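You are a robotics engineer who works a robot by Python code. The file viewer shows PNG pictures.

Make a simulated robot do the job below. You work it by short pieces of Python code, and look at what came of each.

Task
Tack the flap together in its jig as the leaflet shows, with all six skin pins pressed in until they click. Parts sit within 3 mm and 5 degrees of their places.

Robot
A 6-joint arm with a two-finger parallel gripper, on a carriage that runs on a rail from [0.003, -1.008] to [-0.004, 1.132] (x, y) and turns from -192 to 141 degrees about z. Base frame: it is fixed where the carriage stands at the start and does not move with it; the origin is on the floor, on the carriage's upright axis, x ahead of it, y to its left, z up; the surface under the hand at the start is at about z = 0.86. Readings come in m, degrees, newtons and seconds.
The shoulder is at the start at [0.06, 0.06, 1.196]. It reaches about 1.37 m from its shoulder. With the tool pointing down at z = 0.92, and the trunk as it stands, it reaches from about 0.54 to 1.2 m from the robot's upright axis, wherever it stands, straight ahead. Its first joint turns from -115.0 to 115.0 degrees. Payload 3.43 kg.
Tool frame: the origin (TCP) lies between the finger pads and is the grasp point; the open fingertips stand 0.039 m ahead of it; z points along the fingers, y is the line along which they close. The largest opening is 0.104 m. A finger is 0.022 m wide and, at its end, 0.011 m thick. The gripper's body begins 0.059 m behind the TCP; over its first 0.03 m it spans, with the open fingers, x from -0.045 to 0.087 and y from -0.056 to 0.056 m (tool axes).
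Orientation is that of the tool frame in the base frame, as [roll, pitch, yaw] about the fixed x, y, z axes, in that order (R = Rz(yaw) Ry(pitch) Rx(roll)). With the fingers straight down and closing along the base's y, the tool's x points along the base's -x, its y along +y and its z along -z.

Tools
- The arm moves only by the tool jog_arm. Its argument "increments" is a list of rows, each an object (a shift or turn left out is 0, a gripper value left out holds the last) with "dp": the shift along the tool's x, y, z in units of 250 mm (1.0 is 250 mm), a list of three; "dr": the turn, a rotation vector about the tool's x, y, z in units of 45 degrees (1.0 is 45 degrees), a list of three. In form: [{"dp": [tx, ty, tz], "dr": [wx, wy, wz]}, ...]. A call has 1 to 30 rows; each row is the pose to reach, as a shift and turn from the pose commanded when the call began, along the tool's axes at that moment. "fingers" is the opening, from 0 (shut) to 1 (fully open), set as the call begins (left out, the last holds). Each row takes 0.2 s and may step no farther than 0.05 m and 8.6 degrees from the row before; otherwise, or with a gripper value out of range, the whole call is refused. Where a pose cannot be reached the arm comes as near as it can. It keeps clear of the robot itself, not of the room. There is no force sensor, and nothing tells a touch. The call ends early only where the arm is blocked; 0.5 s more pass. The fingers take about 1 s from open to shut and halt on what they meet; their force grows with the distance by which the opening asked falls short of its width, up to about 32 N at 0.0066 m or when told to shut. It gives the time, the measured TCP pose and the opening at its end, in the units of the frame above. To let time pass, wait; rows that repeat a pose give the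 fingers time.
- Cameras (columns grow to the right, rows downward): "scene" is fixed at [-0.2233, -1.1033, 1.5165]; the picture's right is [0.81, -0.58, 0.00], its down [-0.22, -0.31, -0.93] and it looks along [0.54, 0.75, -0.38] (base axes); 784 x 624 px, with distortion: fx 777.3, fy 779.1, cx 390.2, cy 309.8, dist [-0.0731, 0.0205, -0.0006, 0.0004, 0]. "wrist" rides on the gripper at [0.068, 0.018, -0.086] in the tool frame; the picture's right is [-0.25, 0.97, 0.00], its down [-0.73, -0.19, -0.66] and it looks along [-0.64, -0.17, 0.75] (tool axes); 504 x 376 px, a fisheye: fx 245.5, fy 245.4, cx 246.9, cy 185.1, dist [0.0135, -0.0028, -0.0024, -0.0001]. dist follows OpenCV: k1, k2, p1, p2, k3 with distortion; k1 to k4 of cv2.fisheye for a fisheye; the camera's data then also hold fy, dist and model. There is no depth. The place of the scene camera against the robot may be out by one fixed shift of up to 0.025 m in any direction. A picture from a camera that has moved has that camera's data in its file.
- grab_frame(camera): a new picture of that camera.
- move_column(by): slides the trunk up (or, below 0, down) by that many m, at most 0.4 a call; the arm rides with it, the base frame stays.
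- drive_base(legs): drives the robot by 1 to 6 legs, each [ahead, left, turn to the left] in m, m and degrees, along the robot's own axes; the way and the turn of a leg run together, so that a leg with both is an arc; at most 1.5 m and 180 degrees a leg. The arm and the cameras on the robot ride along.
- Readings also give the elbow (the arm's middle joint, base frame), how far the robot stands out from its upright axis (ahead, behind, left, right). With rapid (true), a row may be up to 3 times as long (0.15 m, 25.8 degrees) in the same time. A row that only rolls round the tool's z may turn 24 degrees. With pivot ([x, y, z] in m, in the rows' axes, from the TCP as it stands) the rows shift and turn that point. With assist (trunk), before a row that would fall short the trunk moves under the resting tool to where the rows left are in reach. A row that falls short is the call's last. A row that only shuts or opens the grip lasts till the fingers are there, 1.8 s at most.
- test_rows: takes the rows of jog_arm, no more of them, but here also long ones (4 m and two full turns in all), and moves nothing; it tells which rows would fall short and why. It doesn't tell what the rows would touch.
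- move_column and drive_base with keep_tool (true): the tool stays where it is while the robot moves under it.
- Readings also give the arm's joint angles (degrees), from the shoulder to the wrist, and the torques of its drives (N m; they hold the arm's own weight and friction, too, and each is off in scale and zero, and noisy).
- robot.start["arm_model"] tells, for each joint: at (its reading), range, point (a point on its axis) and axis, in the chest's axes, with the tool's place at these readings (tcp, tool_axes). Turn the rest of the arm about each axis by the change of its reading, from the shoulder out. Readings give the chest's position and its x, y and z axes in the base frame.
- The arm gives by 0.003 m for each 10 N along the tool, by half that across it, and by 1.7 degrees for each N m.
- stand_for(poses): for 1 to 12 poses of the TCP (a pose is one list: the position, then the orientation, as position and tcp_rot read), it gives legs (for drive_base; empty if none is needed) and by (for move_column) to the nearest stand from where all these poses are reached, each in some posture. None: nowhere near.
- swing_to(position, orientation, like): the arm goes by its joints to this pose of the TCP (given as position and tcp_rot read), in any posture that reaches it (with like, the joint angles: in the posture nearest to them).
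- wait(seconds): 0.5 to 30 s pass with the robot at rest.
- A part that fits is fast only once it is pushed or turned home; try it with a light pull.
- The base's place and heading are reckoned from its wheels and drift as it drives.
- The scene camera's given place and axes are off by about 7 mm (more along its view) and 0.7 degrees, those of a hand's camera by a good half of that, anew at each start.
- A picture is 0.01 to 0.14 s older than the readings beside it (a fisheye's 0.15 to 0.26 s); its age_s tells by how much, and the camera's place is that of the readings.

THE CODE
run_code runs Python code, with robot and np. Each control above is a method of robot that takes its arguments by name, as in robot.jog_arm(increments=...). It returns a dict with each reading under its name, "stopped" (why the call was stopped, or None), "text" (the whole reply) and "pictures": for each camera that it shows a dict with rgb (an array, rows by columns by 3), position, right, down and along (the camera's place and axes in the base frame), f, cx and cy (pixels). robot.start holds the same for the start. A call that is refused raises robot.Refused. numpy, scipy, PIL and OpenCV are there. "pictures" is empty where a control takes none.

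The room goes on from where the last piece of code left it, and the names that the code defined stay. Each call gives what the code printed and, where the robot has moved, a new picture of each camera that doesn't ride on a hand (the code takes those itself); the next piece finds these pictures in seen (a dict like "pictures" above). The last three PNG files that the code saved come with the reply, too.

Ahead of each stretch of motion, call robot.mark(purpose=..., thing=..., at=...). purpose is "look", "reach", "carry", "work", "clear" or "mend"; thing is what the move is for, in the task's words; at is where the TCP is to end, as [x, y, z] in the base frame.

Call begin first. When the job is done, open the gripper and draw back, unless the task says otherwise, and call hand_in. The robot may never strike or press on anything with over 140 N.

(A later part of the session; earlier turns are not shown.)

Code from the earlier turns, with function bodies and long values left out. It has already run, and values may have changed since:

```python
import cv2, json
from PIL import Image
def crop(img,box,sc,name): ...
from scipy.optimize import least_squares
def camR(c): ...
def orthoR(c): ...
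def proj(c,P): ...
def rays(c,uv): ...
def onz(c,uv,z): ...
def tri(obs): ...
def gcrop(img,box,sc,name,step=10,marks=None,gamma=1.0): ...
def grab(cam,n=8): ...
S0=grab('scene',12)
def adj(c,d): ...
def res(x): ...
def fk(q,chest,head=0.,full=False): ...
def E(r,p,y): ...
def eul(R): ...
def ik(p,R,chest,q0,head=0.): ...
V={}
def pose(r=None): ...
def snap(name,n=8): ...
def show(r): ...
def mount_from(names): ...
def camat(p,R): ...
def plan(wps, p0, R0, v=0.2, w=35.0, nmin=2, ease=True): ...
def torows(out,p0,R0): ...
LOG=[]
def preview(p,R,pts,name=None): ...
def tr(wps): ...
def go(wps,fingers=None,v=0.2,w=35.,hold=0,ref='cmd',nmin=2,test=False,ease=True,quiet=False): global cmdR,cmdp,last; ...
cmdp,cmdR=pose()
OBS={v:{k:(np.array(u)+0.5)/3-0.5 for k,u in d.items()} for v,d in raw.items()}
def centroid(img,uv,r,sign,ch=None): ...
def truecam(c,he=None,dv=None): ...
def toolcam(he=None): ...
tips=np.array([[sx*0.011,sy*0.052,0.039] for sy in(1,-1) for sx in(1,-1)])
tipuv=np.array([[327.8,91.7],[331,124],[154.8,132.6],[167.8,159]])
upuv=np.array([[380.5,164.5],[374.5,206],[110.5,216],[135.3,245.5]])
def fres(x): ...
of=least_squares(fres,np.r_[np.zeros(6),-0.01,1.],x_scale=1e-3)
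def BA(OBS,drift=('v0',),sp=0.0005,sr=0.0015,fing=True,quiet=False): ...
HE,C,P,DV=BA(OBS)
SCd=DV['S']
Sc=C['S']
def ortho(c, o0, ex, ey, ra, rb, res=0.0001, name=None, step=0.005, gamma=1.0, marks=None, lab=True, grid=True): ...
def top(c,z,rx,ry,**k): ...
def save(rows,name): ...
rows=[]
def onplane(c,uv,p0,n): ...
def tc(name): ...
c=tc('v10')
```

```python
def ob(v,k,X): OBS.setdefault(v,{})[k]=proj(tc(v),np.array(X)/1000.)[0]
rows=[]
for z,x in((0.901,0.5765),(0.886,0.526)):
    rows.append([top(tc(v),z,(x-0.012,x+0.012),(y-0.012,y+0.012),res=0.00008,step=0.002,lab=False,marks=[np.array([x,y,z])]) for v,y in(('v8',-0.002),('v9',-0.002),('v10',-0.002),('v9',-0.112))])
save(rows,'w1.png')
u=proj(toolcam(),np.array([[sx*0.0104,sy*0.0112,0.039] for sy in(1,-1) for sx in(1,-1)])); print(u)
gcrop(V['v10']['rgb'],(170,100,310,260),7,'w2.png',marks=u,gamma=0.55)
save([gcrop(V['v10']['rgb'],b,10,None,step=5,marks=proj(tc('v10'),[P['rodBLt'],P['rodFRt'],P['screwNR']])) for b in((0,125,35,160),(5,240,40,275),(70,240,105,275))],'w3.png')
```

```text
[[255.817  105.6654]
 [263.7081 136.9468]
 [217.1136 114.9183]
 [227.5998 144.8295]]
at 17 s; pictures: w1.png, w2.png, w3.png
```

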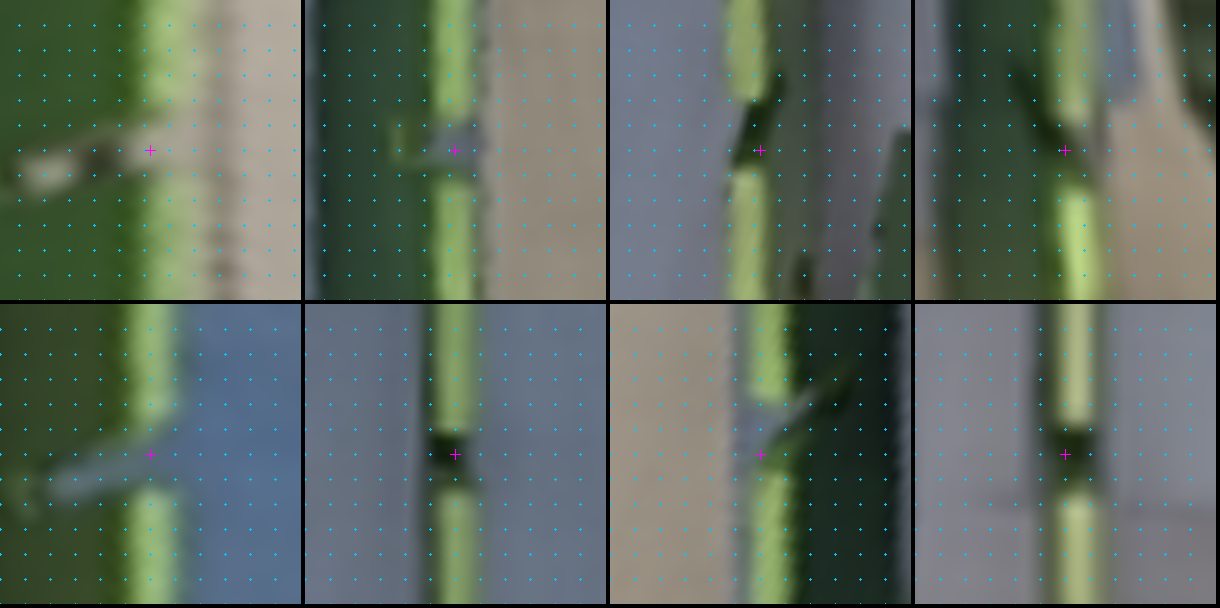

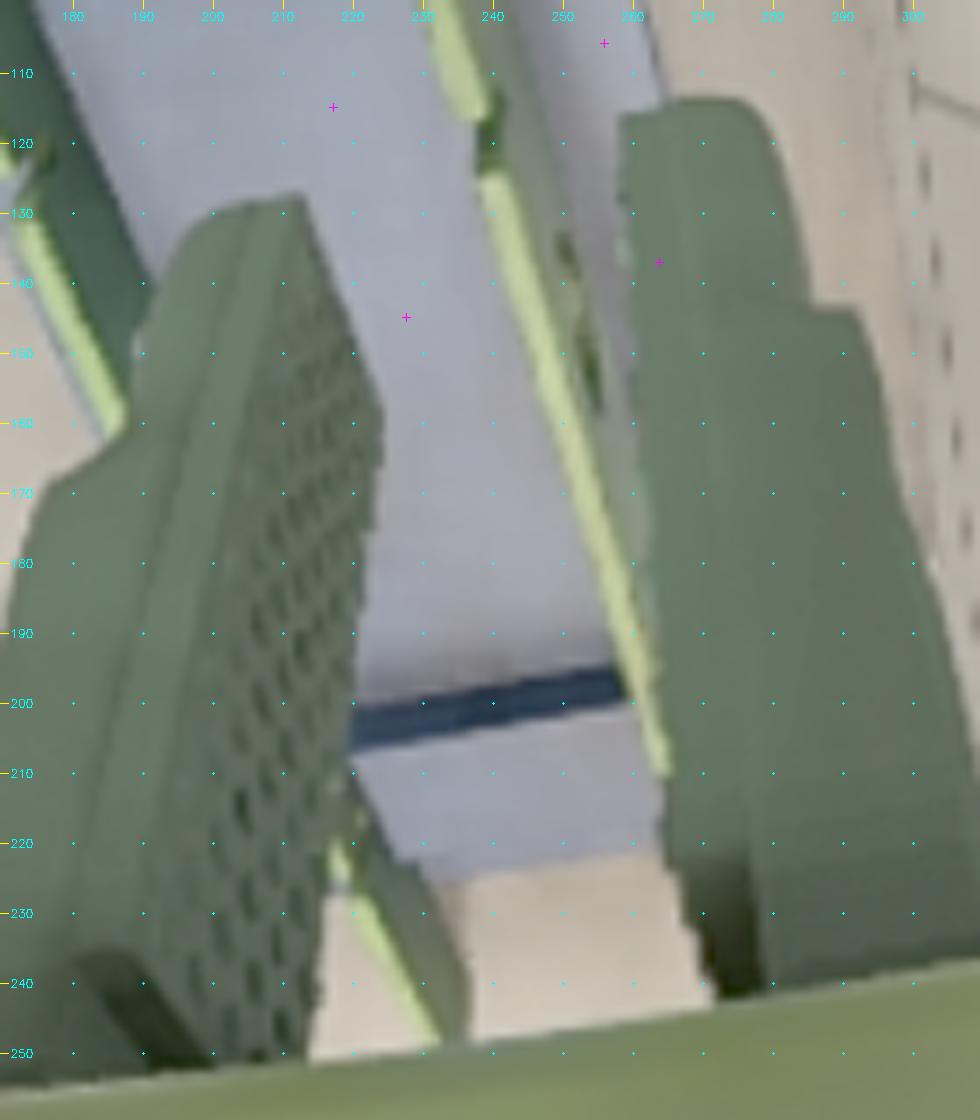

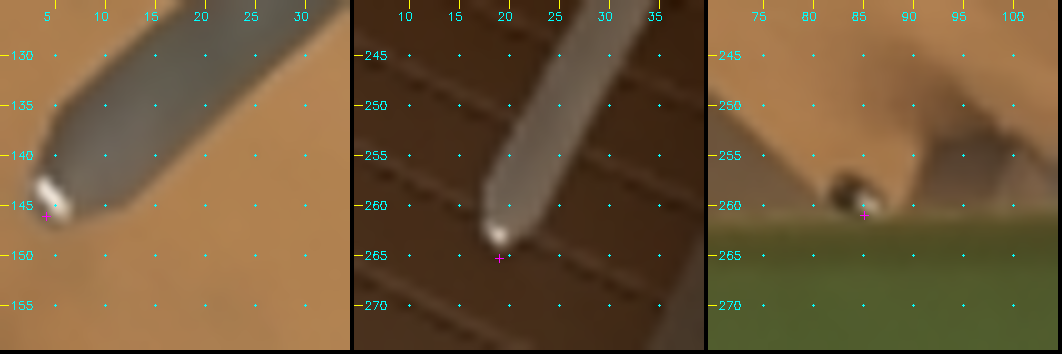

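```python
t=toolcam()
print(onplane(t,[[258,116],[213,127]],[0.0104,0,0],[1,0,0]), onplane(t,[[224.3,158]],[-0.0104,0,0],[1,0,0]))
print(onplane(t,[[258,116],[213,127],[224.3,158]],[0,0,0.039],[0,0,1]))
print('upper',onplane(t,[[186.5,236.5],[265,222.5]],[0.0104,0,0],[1,0,0]))
print('open',onplane(t,tipuv[[0,2]],[0.0104,0,0],[1,0,0]),onplane(t,upuv[[0,2]],[0.0104,0,0],[1,0,0]))
S1=dict(Sc); S1['rgb']=grab('scene',8)['rgb']; p,R=pose()
mk=proj(S1,[p+R@np.array([sx*0.0104,sy*0.0112,0.039]) for sy in(1,-1) for sx in(1,-1)])
S00=proj(Sc,[V['v0']['tp']+V['v0']['tR']@np.array([sx*0.0104,sy*0.052,0.039]) for sy in(1,-1) for sx in(1,-1)])
save([gcrop(S1['rgb'],(355,270,425,370),9,None,marks=mk,gamma=0.6),gcrop(S0['rgb'],(255,85,325,185),9,None,marks=S00,gamma=0.6)],'w1.png')
```

```text
[[ 0.0104  0.0118  0.0251]
 [ 0.0104 -0.012   0.0246]] [[-0.0104 -0.0123  0.0254]]
[[ 0.0039  0.0109  0.039 ]
 [ 0.0036 -0.0159  0.039 ]
 [-0.0193 -0.0161  0.039 ]]
upper [[ 0.0104 -0.0132 -0.0442]
 [ 0.0104  0.011  -0.0434]]
open [[ 0.0104  0.0522  0.0392]
 [ 0.0104 -0.0517  0.0389]] [[ 0.0104  0.0516 -0.0285]
 [ 0.0104 -0.0517 -0.0287]]
at 17 s; pictures: w1.png
```

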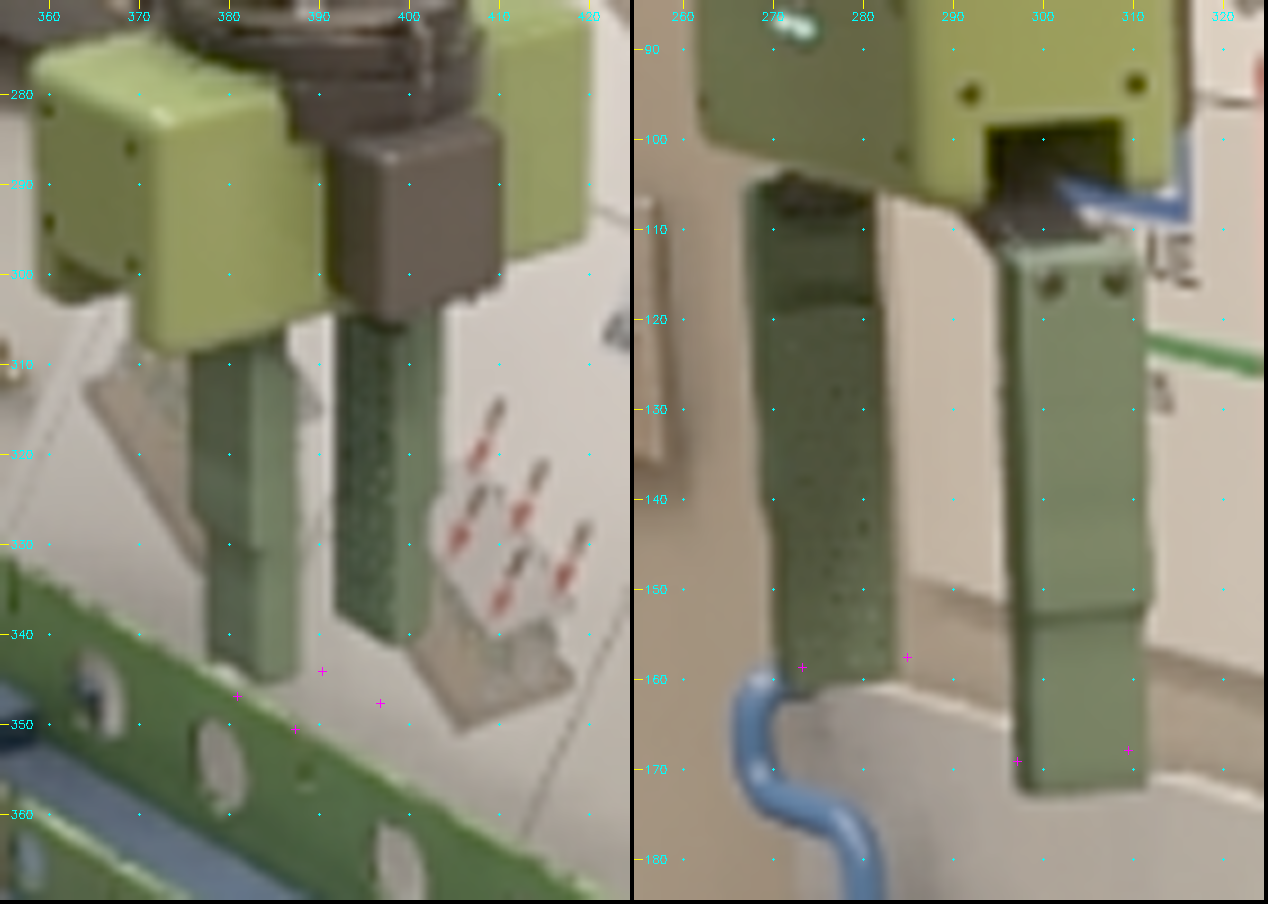

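```python
for v,k,X in [('v8','tallM',(577.9,-1.9,901)),('v9','tallM',(576.3,-2,901)),('v10','tallM',(575.5,-0.8,901)),
 ('v8','shortM',(526.3,-2,886)),('v9','shortM',(525.8,-2.6,886)),('v10','shortM',(526.8,-0.8,886)),
 ('v7','pSL',(318.3,157.5,914.5)),('v6','pSL',(318.1,157.2,914.5)),('v7','pTL',(395.6,158,930)),('v6','pTL',(395.3,157.8,930)),
 ('v8','pSR',(320,-164.5,914.5)),('v0','pSR',(320.4,-164.6,914.5)),('v8','pTR',(396.6,-164.6,930)),('v0','pTR',(397,-164.5,930))]: ob(v,k,X)
OBS['v10'].update(rodBLt=np.array([4.7,144.4]),rodFRt=np.array([19,263.]),screwNR=np.array([84.3,259.2]))
HE,C,P,DV=BA(OBS); SCd=DV['S']; Sc=C['S']
for k in ['tallM','shortM','pSL','pTL','pSR','pTR','tallR','shortR','shortL','rodLt','rodRt','rodFLt','rodFRt','rodBLt','rodBRt','screwNL','screwFL','screwNR','screwFR']: print(k,P[k])
```

```text
cost 109.12582386952573 HE mm [-4.5322  1.0969 -1.4973] deg [-0.2109 -0.2829 -0.5074] sd [0.2197 0.2364 0.3233] [0.0812 0.0868 0.08  ] [-0.0285  0.9435]
fing [-0.5  0.7 -1.8  0.3 -0.7  0.1  0.9  0.4  1.1  0.   0.6  0.4 -0.5 -0.7  1.  -0.7]
v5 [ 0.81  0.45 -0.12] [ 0.097 -0.2    0.33 ] rms 0.33 []
v6 [-0.83 -0.38  0.03] [-0.007  0.08  -0.189] rms 0.27 [('rodBRt', [-0.9, 0.1])]
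v7 [-0.62 -0.26 -0.35] [ 0.059  0.094 -0.162] rms 0.22 []
v8 [0.01 0.62 0.3 ] [-0.009 -0.011 -0.015] rms 0.16 []
v9 [ 0.24 -0.09 -1.08] [ 0.072 -0.003 -0.002] rms 0.22 []
v0 [-3.02 -0.85  1.52] [-0.191 -0.144 -0.095] rms 0.28 [('pin1', [-0.2, 1.2]), ('pin6', [0.0, 1.3])]
S [ 7.58  5.8  -4.97] [ 0.786 -0.727 -0.38 ] rms 0.12 []
v10 [ 0.39 -0.34  0.84] [-0.108  0.077  0.096] rms 0.23 []
tallM [ 0.5759 -0.0017  0.9016]
shortM [ 0.526  -0.0023  0.8852]
pSL [0.3184 0.1574 0.9114]
pTL [0.394  0.1581 0.9321]
pSR [ 0.3198 -0.1639  0.9154]
pTR [ 0.3966 -0.165   0.9287]
tallR [ 0.5781 -0.1668  0.9004]
shortR [ 0.5275 -0.1672  0.8851]
shortL [0.5249 0.1623 0.8863]
rodLt [0.3565 0.1292 0.9506]
rodRt [ 0.3582 -0.1521  0.9486]
rodFLt [0.2841 0.0512 0.9481]
rodFRt [ 0.2845 -0.0675  0.9486]
rodBLt [0.4509 0.0524 0.95  ]
rodBRt [ 0.4505 -0.0658  0.9501]
screwNL [0.2775 0.1593 0.8737]
screwFL [0.4532 0.1602 0.8759]
screwNR [ 0.2789 -0.1667  0.8723]
screwFR [ 0.4553 -0.165   0.8744]
at 17 s; pictures: none, as the robot has not moved
```

```python
def truetool(c):
    t=toolcam(); R=orthoR(c)@orthoR(t).T
    return c['position']-R@t['position'],R
p,R=truetool(C['v10']); print(p,eul(R),'read',pose()[0],'cmd',cmdp)
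off=cmdp-p
go([(np.array([0.5759,-0.0017,0.897])+off,E(180,0,90.45))],v=0.07); snap('v11')
def tview(name,z,rx,ry,**k):
    # view in the tool frame: plane tool z, tool y to the right, tool x upward
    c=toolcam(); c['rgb']=V[name]['rgb']
    return ortho(c,np.array([0,0,z]),[0,1,0],[1,0,0],ry,rx,**k)
save([tview('v11',-0.004,(-0.06,0.07),(-0.02,0.02),res=0.00015)],'w1.png')
gcrop(V['v11']['rgb'],(0,0,504,280),3,'w2.png',step=50)
```

```text
[ 0.5772 -0.0024  0.9469] [-179.9904   -0.0739   90.3655] read [ 0.5766 -0.0017  0.9484] cmd [ 0.5763 -0.0023  0.948 ]
t 17.9 p [0.5755, -0.0008, 0.897] rot [-180.0, -0.2, 90.3] w 0.0224 q [-9.1, 55.1, 0.0, 112.8, 0.6, 12.1, 46.5] tau [0.58, -62.12, 0.41, -5.24, -0.07, -0.09, 0.0] chest [-0.0023, 0.5425, 1.1949] stop None
   err mm [ 0.5  0.8 -1.1] deg [ 0.2   0.   -0.15]
at 18 s; pictures: scene, w1.png, w2.png
```

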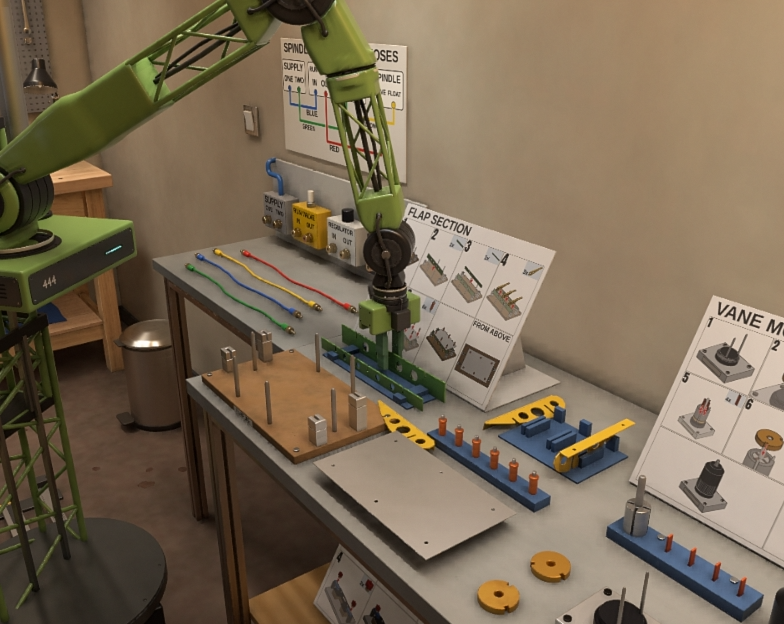

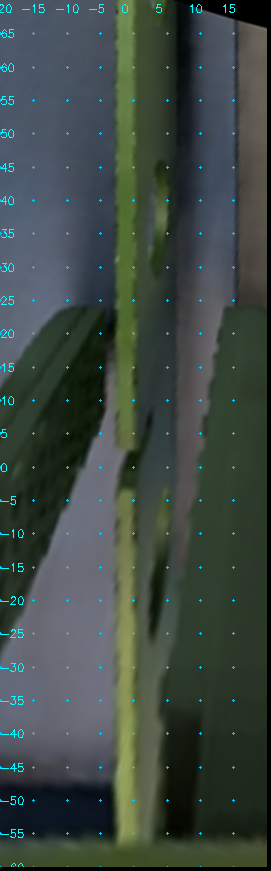

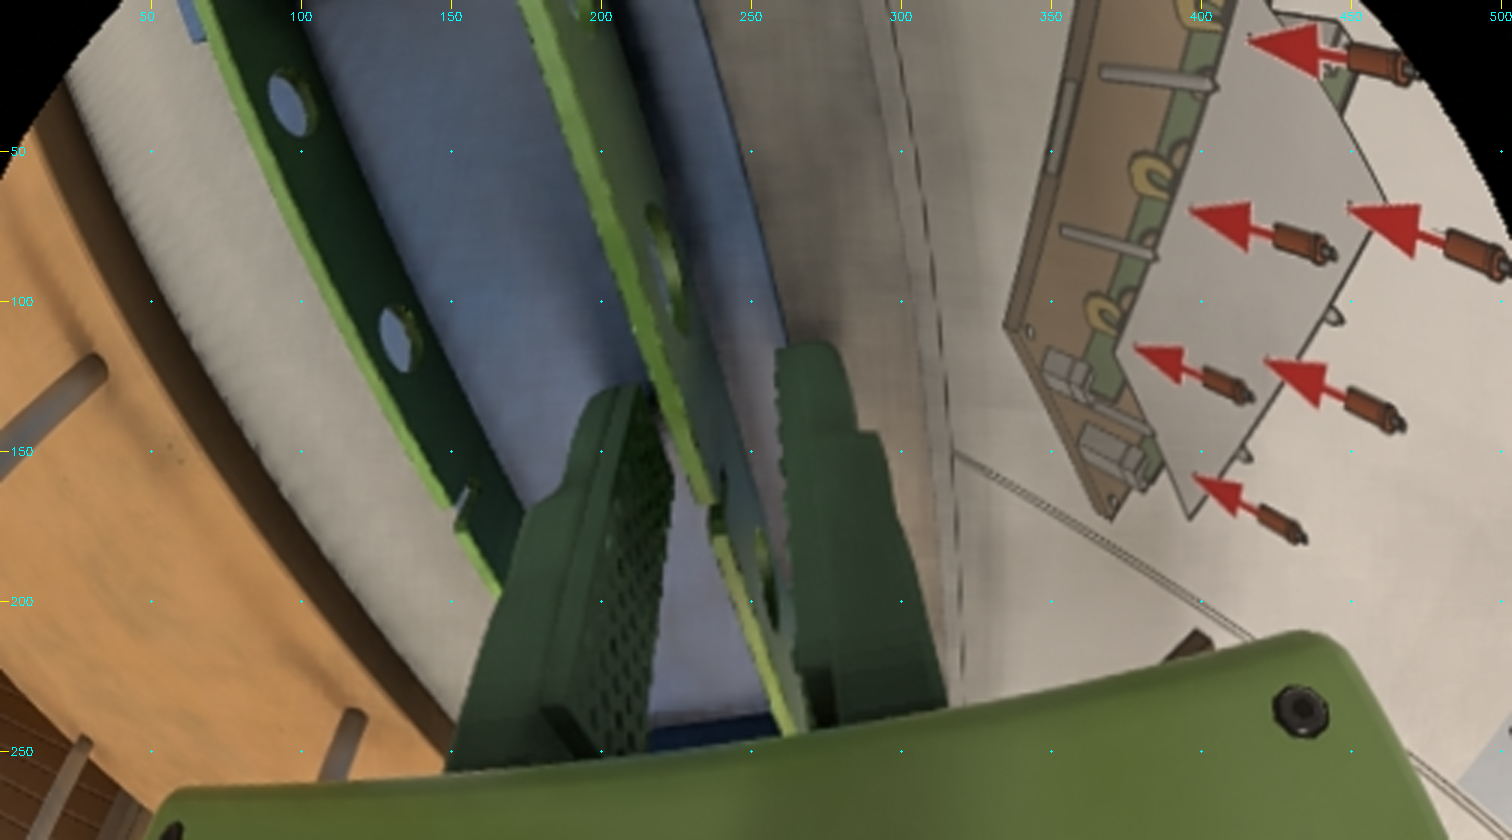

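```python
go([(cmdp+np.array([-0.0009,0,0]),cmdR)],fingers=0.0,hold=3); snap('v12')
robot.mark(purpose='carry',thing='tall spar',at=[0.319,-0.003,0.94])
pk=cmdp.copy()
go([(pk+np.array([0,0,0.04]),cmdR)],v=0.08); snap('v13')
save([tview(v,-0.0045,(-0.06,0.07),(-0.02,0.02),res=0.00015) for v in('v11','v12','v13')],'w1.png')
gcrop(V['v13']['rgb'],(0,0,504,280),3,'w2.png',step=50,gamma=0.7)
```

```text
t 19.4 p [0.5754, -0.0012, 0.8969] rot [-180.0, -0.2, 90.3] w 0.0026 q [-9.0, 55.1, 0.0, 113.0, 0.6, 12.0, 46.5] tau [0.21, -62.48, 0.12, -5.0, -0.13, -0.16, 0.12] chest [-0.0022, 0.5424, 1.1949] stop None
   err mm [ 1.3  0.4 -1.2] deg [ 0.2   0.   -0.15]
t 20.4 p [0.5727, -0.0013, 0.9375] rot [-180.0, -0.1, 90.3] w 0.0026 q [-9.0, 51.8, 0.0, 113.5, 0.5, 14.8, 46.5] tau [0.28, -59.99, 0.47, -6.31, 0.13, -0.07, 0.0] chest [-0.0023, 0.5425, 1.1949] stop None
   err mm [-1.4  0.3 -0.6] deg [ 0.1   0.   -0.15]
at 20 s; pictures: scene, w1.png, w2.png
```

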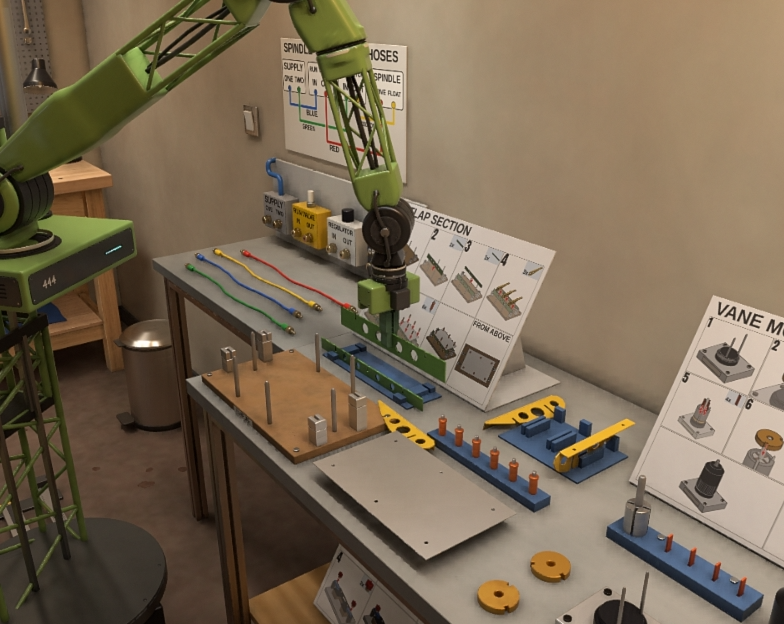

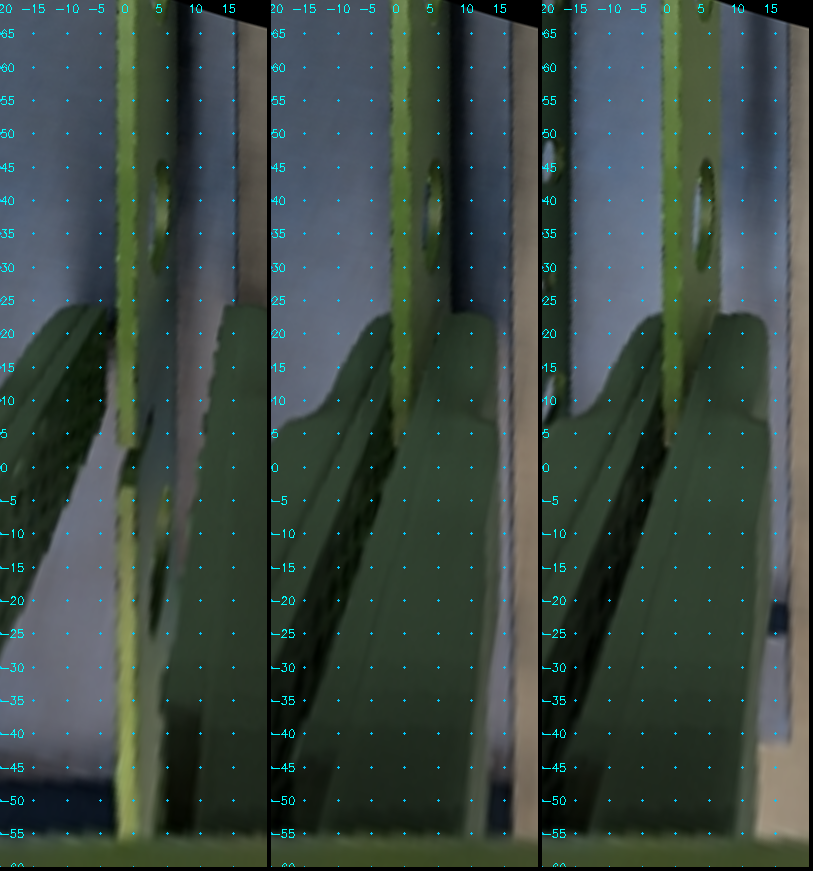

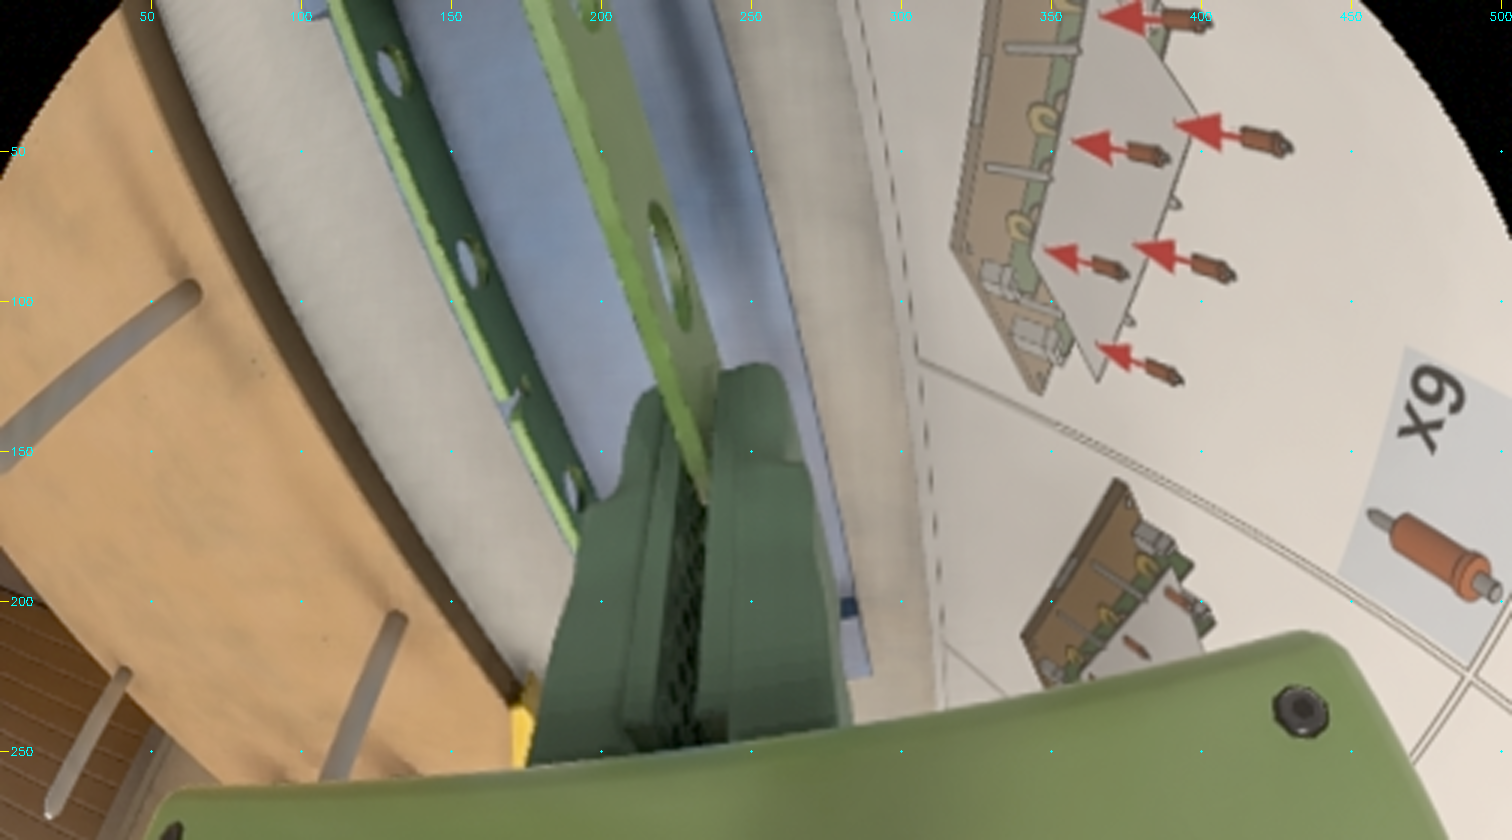

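```python
print('tip',onplane(toolcam(),[[239.5,123]],[0.0104,0,0],[1,0,0]))
Ry=E(180,0,90.3)
go([((0.555,-0.002,0.995),Ry),((0.45,-0.003,1.012),Ry),((0.3195,-0.003,1.0),Ry)],v=0.18); snap('v14')
go([((0.3195,-0.003,0.957),Ry)],v=0.07); snap('v15')
S1=dict(Sc); S1['rgb']=grab('scene',8)['rgb']
gcrop(V['v14']['rgb'],(0,0,504,280),3,'w1.png',step=50)
gcrop(V['v15']['rgb'],(0,0,504,280),3,'w2.png',step=50)
save([gcrop(S1['rgb'],(205,315,265,385),10,None),gcrop(S1['rgb'],(285,375,345,445),10,None)],'w3.png')
```

```text
tip [[0.0104 0.0023 0.0218]]
t 22.7 p [0.3196, -0.0036, 0.9974] rot [179.9, -0.1, 90.3] w 0.0 q [8.6, 42.9, 0.0, 134.1, 2.2, 3.1, 27.1] tau [0.98, -52.18, 0.49, -3.03, 0.51, 0.02, -0.34] chest [-0.0013, 0.5421, 1.1962] stop None
   err mm [ 0.1 -0.6 -2.6] deg [ 0.1 -0.1 -0. ]
t 23.9 p [0.321, -0.0032, 0.9566] rot [-179.9, -0.1, 90.3] w 0.0 q [8.6, 47.1, 0.0, 134.0, 1.6, -1.0, 27.8] tau [0.05, -53.74, 0.51, -1.66, 0.13, -0.11, -0.03] chest [-0.0014, 0.5421, 1.1962] stop None
   err mm [ 1.5 -0.2 -0.4] deg [0.1 0.1 0. ]
at 24 s; pictures: scene, w1.png, w2.png, w3.png
```

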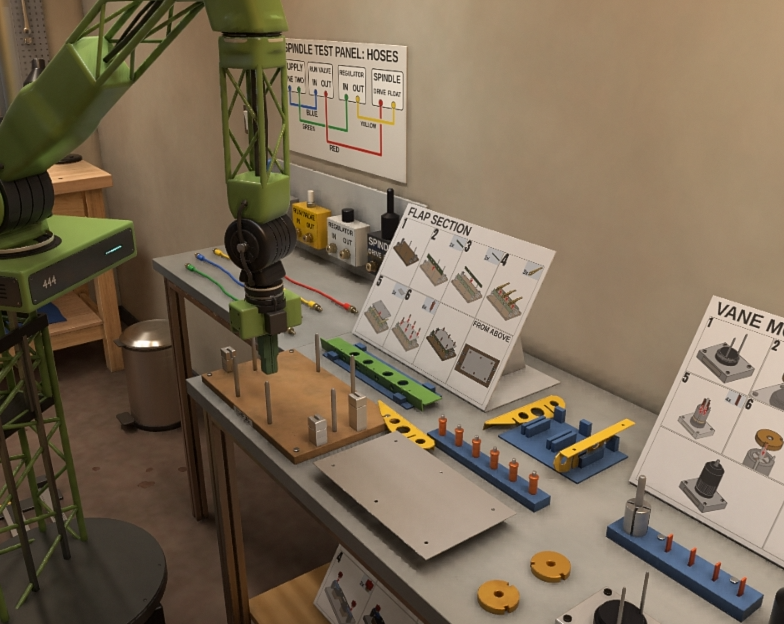

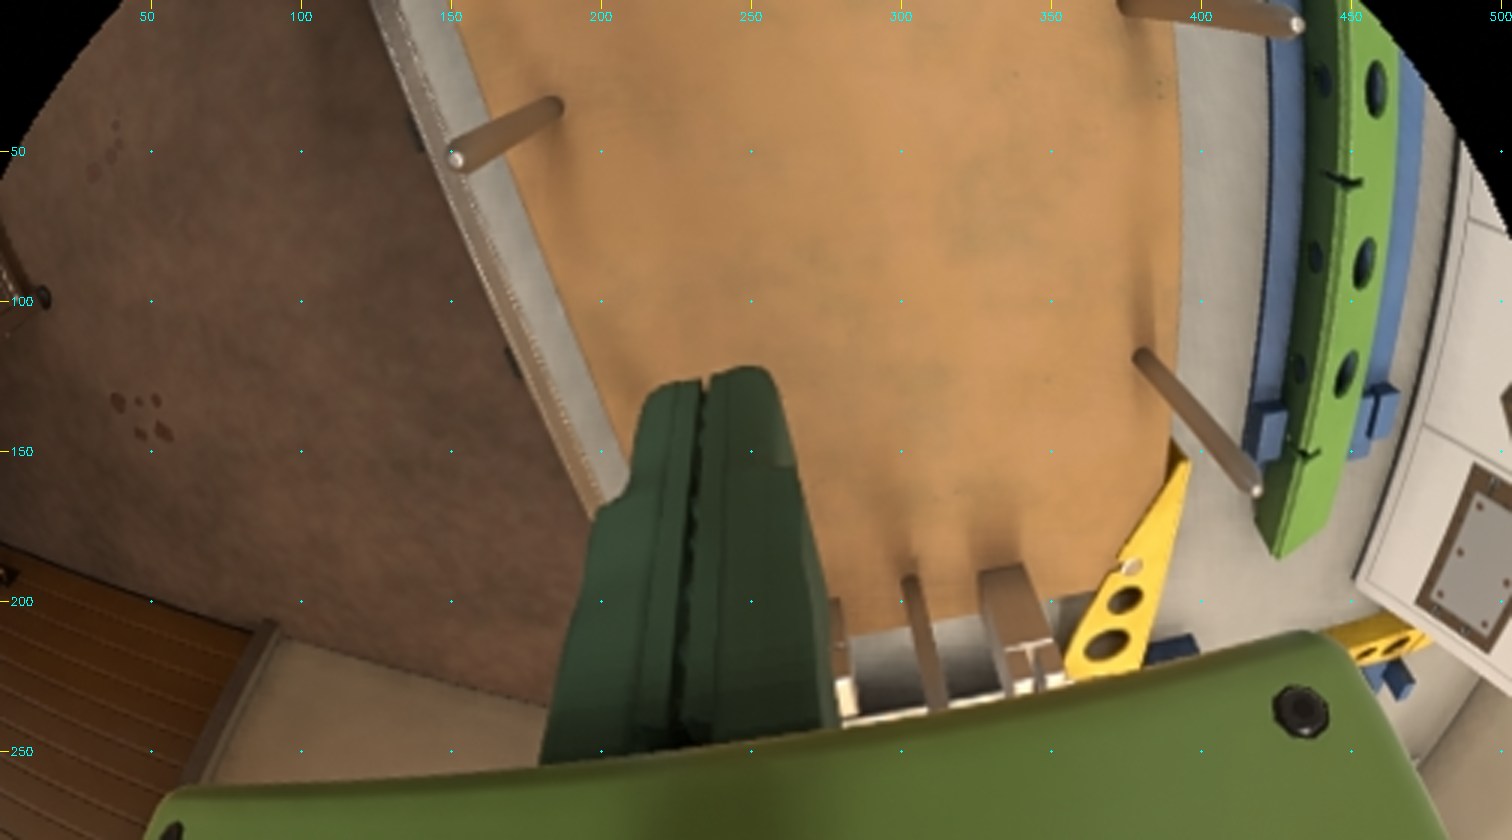

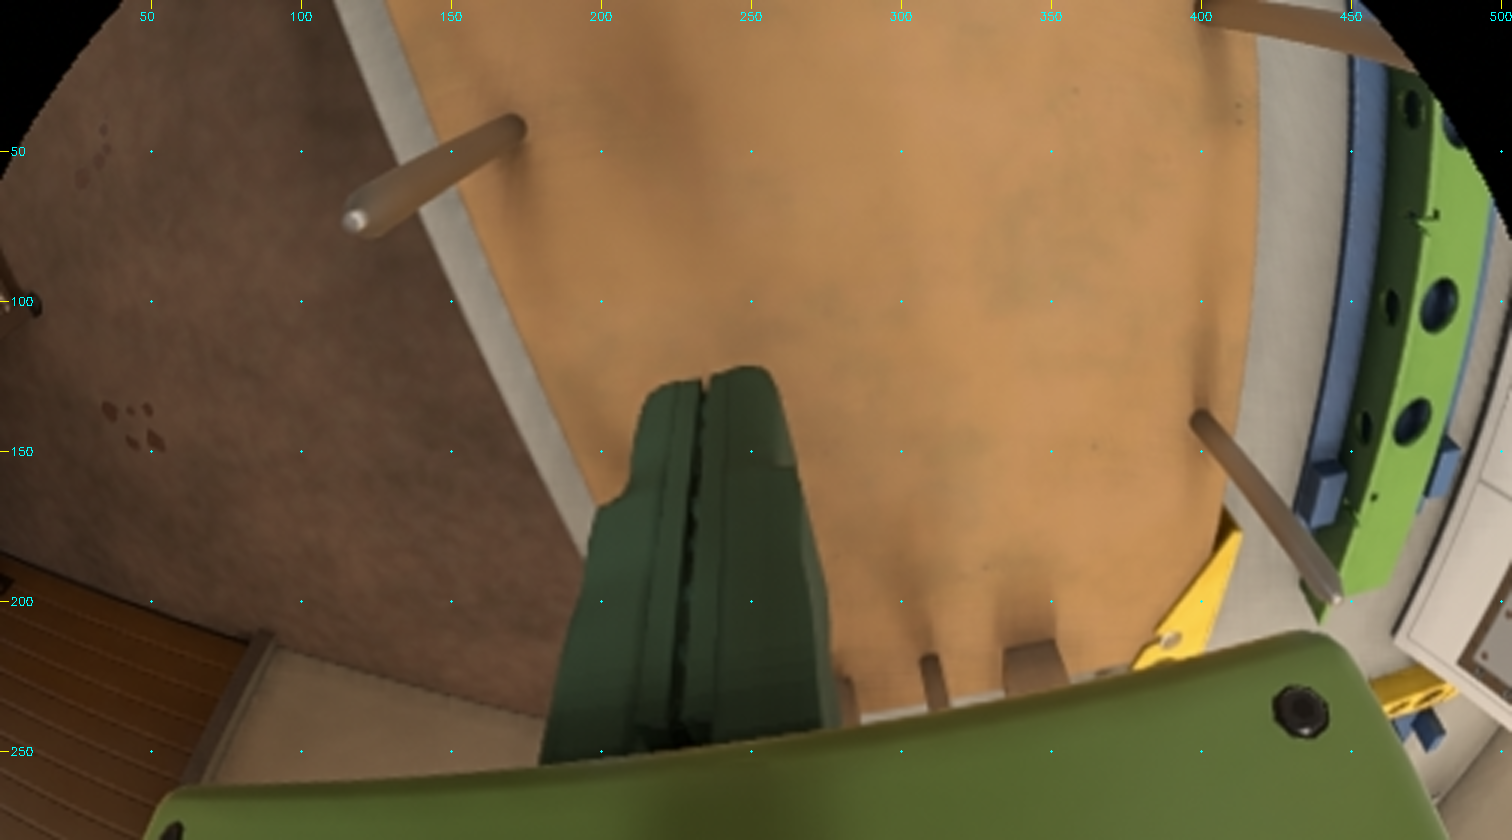

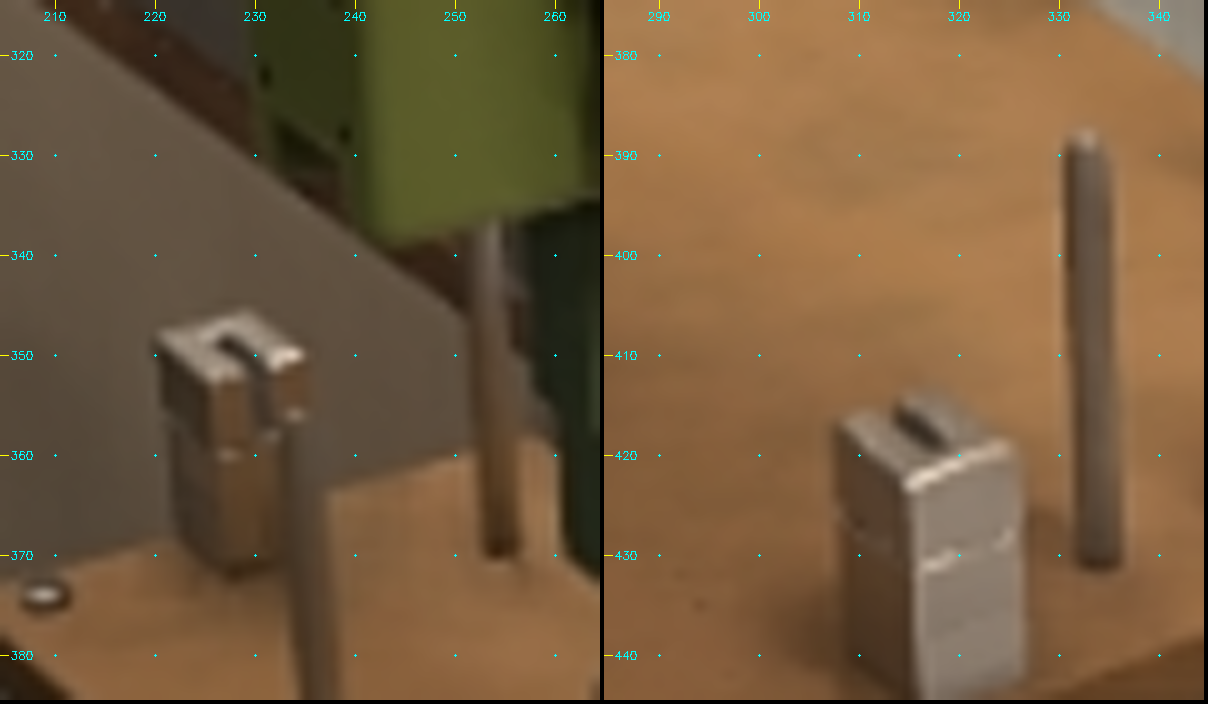

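```python
for l in LOG[-4:]: print(l[2]['text'][:400].replace('\n',' | '))
gcrop(S1['rgb'],(310,320,460,425),9,'w1.png')
save([gcrop(V['v14']['rgb'],(400,0,490,200),5,None),gcrop(V['v15']['rgb'],(414,20,504,220),5,None)],'w2.png')
```

```text
clock: 19.4 | position: [0.5754, -0.0012, 0.8969] | tcp_rot: [-180.0, -0.2, 90.3] | gripper_width: 0.0026 | joint angles: [-9.0, 55.1, 0.0, 113.0, 0.6, 12.0, 46.5] | joint torques: [0.21, -62.48, 0.12, -5.0, -0.13, -0.16, 0.12] | elbow: [0.4727, 0.0948, 1.5524] | joints allow a turn about the tool's z of: [120.0, -220.0] | trunk travel left (down, up): [-0.811, 0.179] | robot x, y, heading: [-0.0014, 0.5435, -51.5]
clock: 20.4 | position: [0.5727, -0.0013, 0.9375] | tcp_rot: [-180.0, -0.1, 90.3] | gripper_width: 0.0026 | joint angles: [-9.0, 51.8, 0.0, 113.5, 0.5, 14.8, 46.5] | joint torques: [0.28, -59.99, 0.47, -6.31, 0.13, -0.07, 0.0] | elbow: [0.4577, 0.107, 1.5822] | joints allow a turn about the tool's z of: [120.0, -220.0] | trunk travel left (down, up): [-0.811, 0.179] | robot x, y, heading: [-0.0014, 0.5435, -51.5] | s
clock: 22.7 | position: [0.3196, -0.0036, 0.9974] | tcp_rot: [179.9, -0.1, 90.3] | gripper_width: 0.0 | joint angles: [8.6, 42.9, 0.0, 134.1, 2.2, 3.1, 27.1] | joint torques: [0.98, -52.18, 0.49, -3.03, 0.51, 0.02, -0.34] | elbow: [0.2862, 0.0564, 1.6674] | joints allow a turn about the tool's z of: [150.0, -210.0] | trunk travel left (down, up): [-0.811, 0.179] | robot x, y, heading: [-0.0014, 0.5435, -51.5] | stand
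clock: 23.9 | position: [0.321, -0.0032, 0.9566] | tcp_rot: [-179.9, -0.1, 90.3] | gripper_width: 0.0 | joint angles: [8.6, 47.1, 0.0, 134.0, 1.6, -1.0, 27.8] | joint torques: [0.05, -53.74, 0.51, -1.66, 0.13, -0.11, -0.03] | elbow: [0.3022, 0.0282, 1.6331] | joints allow a turn about the tool's z of: [190.0, -250.0] | trunk travel left (down, up): [-0.811, 0.179] | robot x, y, heading: [-0.0014, 0.5435, -51.5] | sta
at 24 s; pictures: w1.png, w2.png
```

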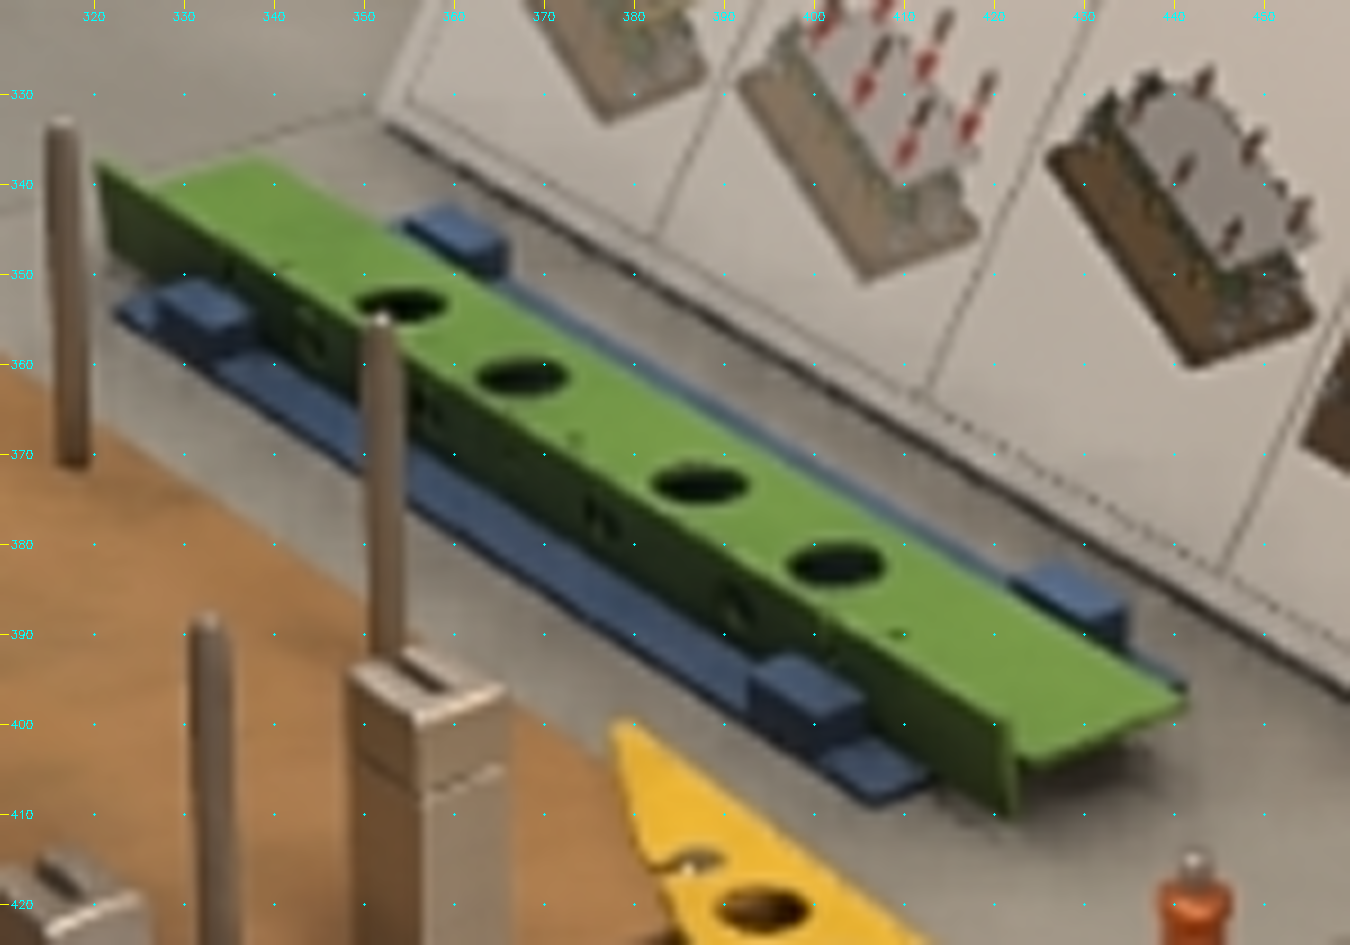

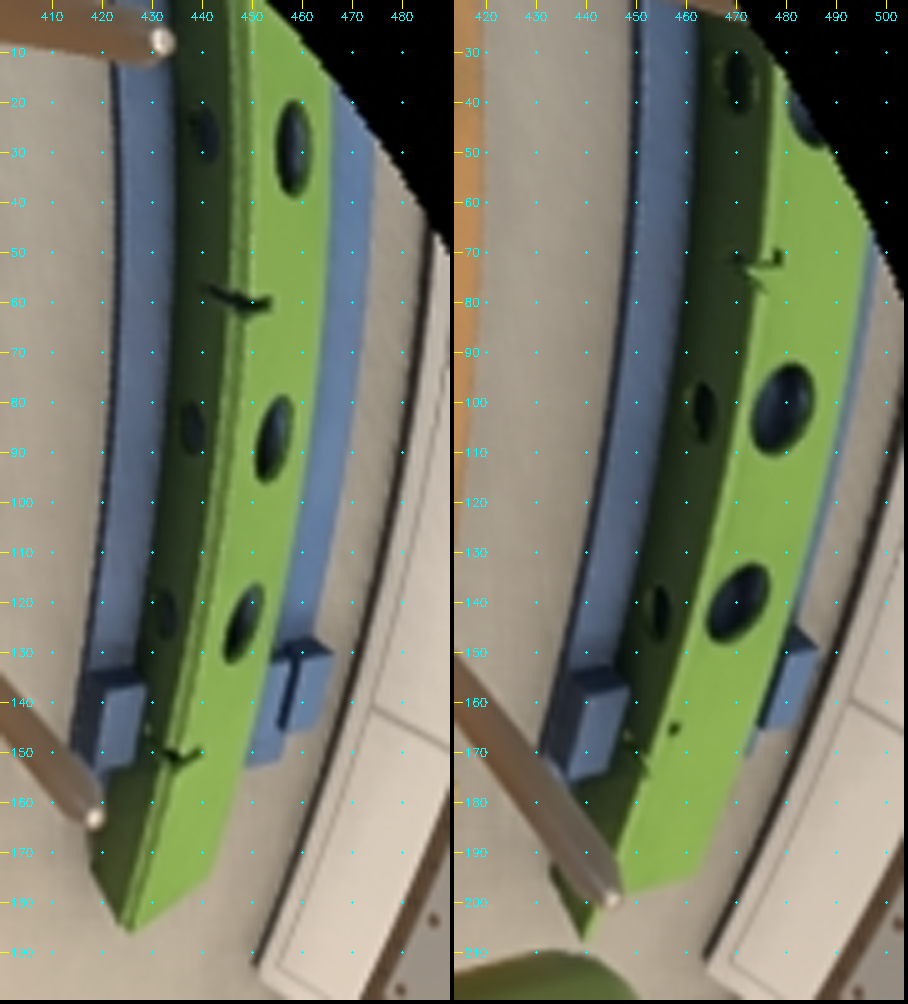

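```python
save([top(c,0.8735,(0.50,0.63),(-0.19,0.19),res=0.0004,step=0.01) for c in(tc('v15'),S1)]+[top(C['v9'],0.8705,(0.50,0.63),(-0.19,0.19),res=0.0004,step=0.01),top(C['v0'],0.8705,(0.50,0.63),(-0.19,0.19),res=0.0004,step=0.01)],'w1.png')
for a,b in(((387.2,373.3),(479.5,101.3)),((402.3,382.2),(470.3,140.3)),((441.3,397.8),(462,194.3))):
    print(tri([(S1,a),(tc('v15'),b)]))
print(onz(S1,[[441.3,397.8],[424.5,404.3],[338,336.7],[326,340.2]],0.8735))
```

```text
(array([ 0.5504, -0.0329,  0.874 ]), [array([ 0.1, -0.1]), array([-0.2, -0.1])])
(array([ 0.5509, -0.0793,  0.8741]), [array([ 0. , -0.1]), array([-0.1, -0. ])])
(array([ 0.5724, -0.1661,  0.8737]), [array([ 0.3, -0.6]), array([-0.8, -0.4])])
[[ 0.5706 -0.1674  0.8735]
 [ 0.5318 -0.169   0.8735]
 [ 0.5685  0.1676  0.8735]
 [ 0.5386  0.1666  0.8735]]
at 24 s; pictures: w1.png
```

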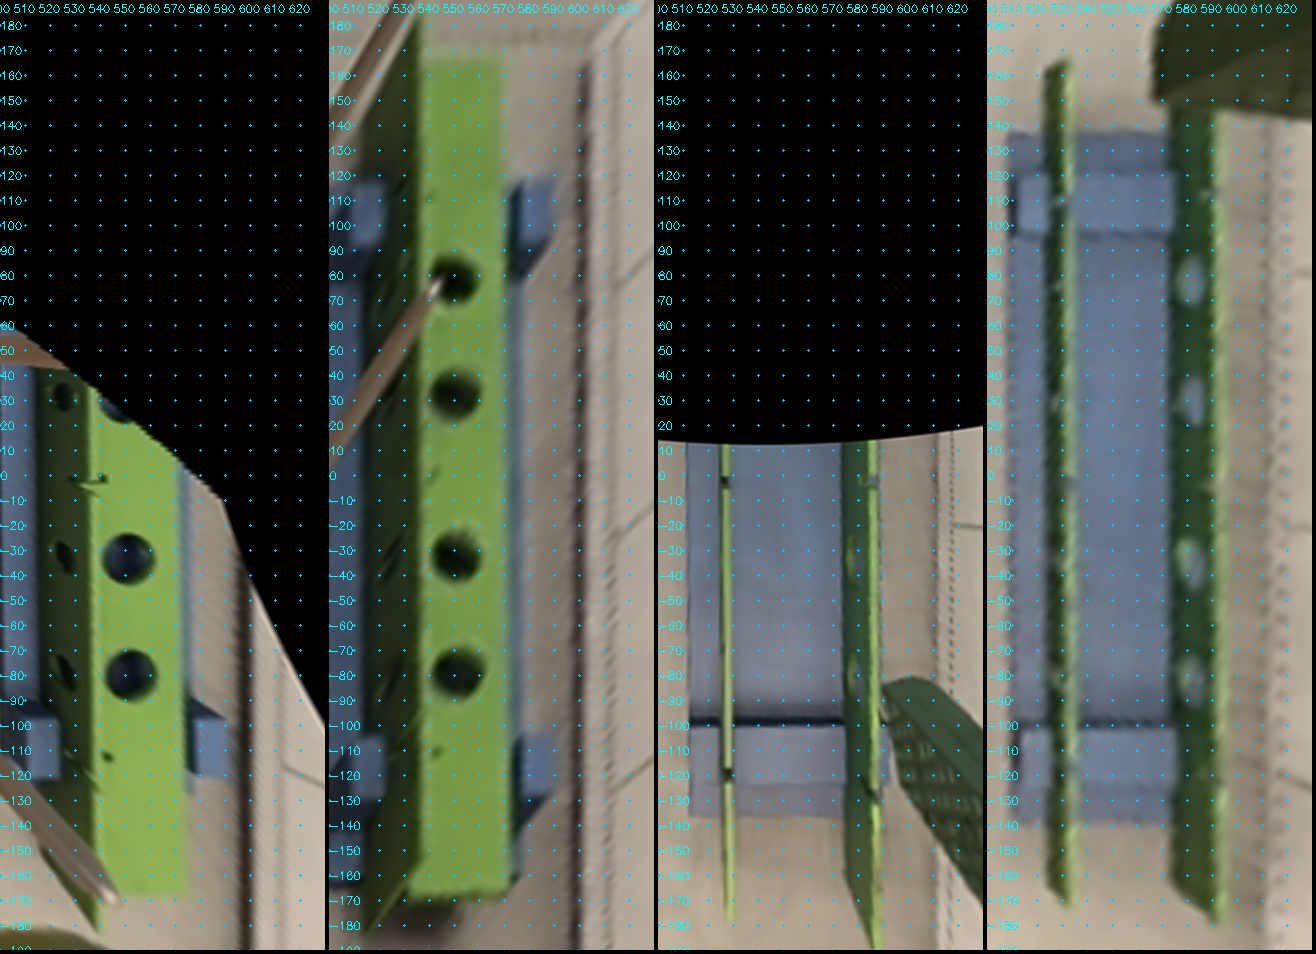

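```python
t=toolcam()
print('finger outline',onplane(t,[[258,116],[274,113.5],[280,119],[285,142],[292,144],[298,175],[309,236]],[0.0104,0,0],[1,0,0]))
robot.mark(purpose='mend',thing='tall spar',at=[0.5525,-0.001,0.895])
go([((0.44,-0.002,0.96),Ry),((0.535,-0.001,0.945),Ry),((0.5525,-0.001,0.915),Ry)],v=0.16); snap('v16')
gcrop(V['v16']['rgb'],(0,0,504,280),3,'w1.png',step=50)
save([top(tc('v16'),0.874,(0.51,0.61),(-0.08,0.08),res=0.0002,step=0.005),top(tc('v16'),0.8855,(0.51,0.56),(-0.08,0.08),res=0.0002,step=0.005)],'w2.png')
```

```text
finger outline [[ 0.0104  0.0118  0.0251]
 [ 0.0104  0.0199  0.0241]
 [ 0.0104  0.0221  0.0168]
 [ 0.0104  0.0217 -0.0042]
 [ 0.0104  0.0242 -0.0066]
 [ 0.0104  0.0233 -0.0257]
 [ 0.0104  0.0224 -0.0506]]
t 26.3 p [0.5515, -0.0011, 0.9132] rot [-180.0, -0.2, 90.3] w 0.0 q [-7.8, 53.4, 0.0, 115.3, 0.6, 11.4, 45.3] tau [1.11, -59.97, 0.12, -5.17, 0.02, -0.04, -0.01] chest [-0.0016, 0.5423, 1.1963] stop None
   err mm [-1.  -0.1 -1.8] deg [0.2 0.  0. ]
at 26 s; pictures: scene, w1.png, w2.png
```

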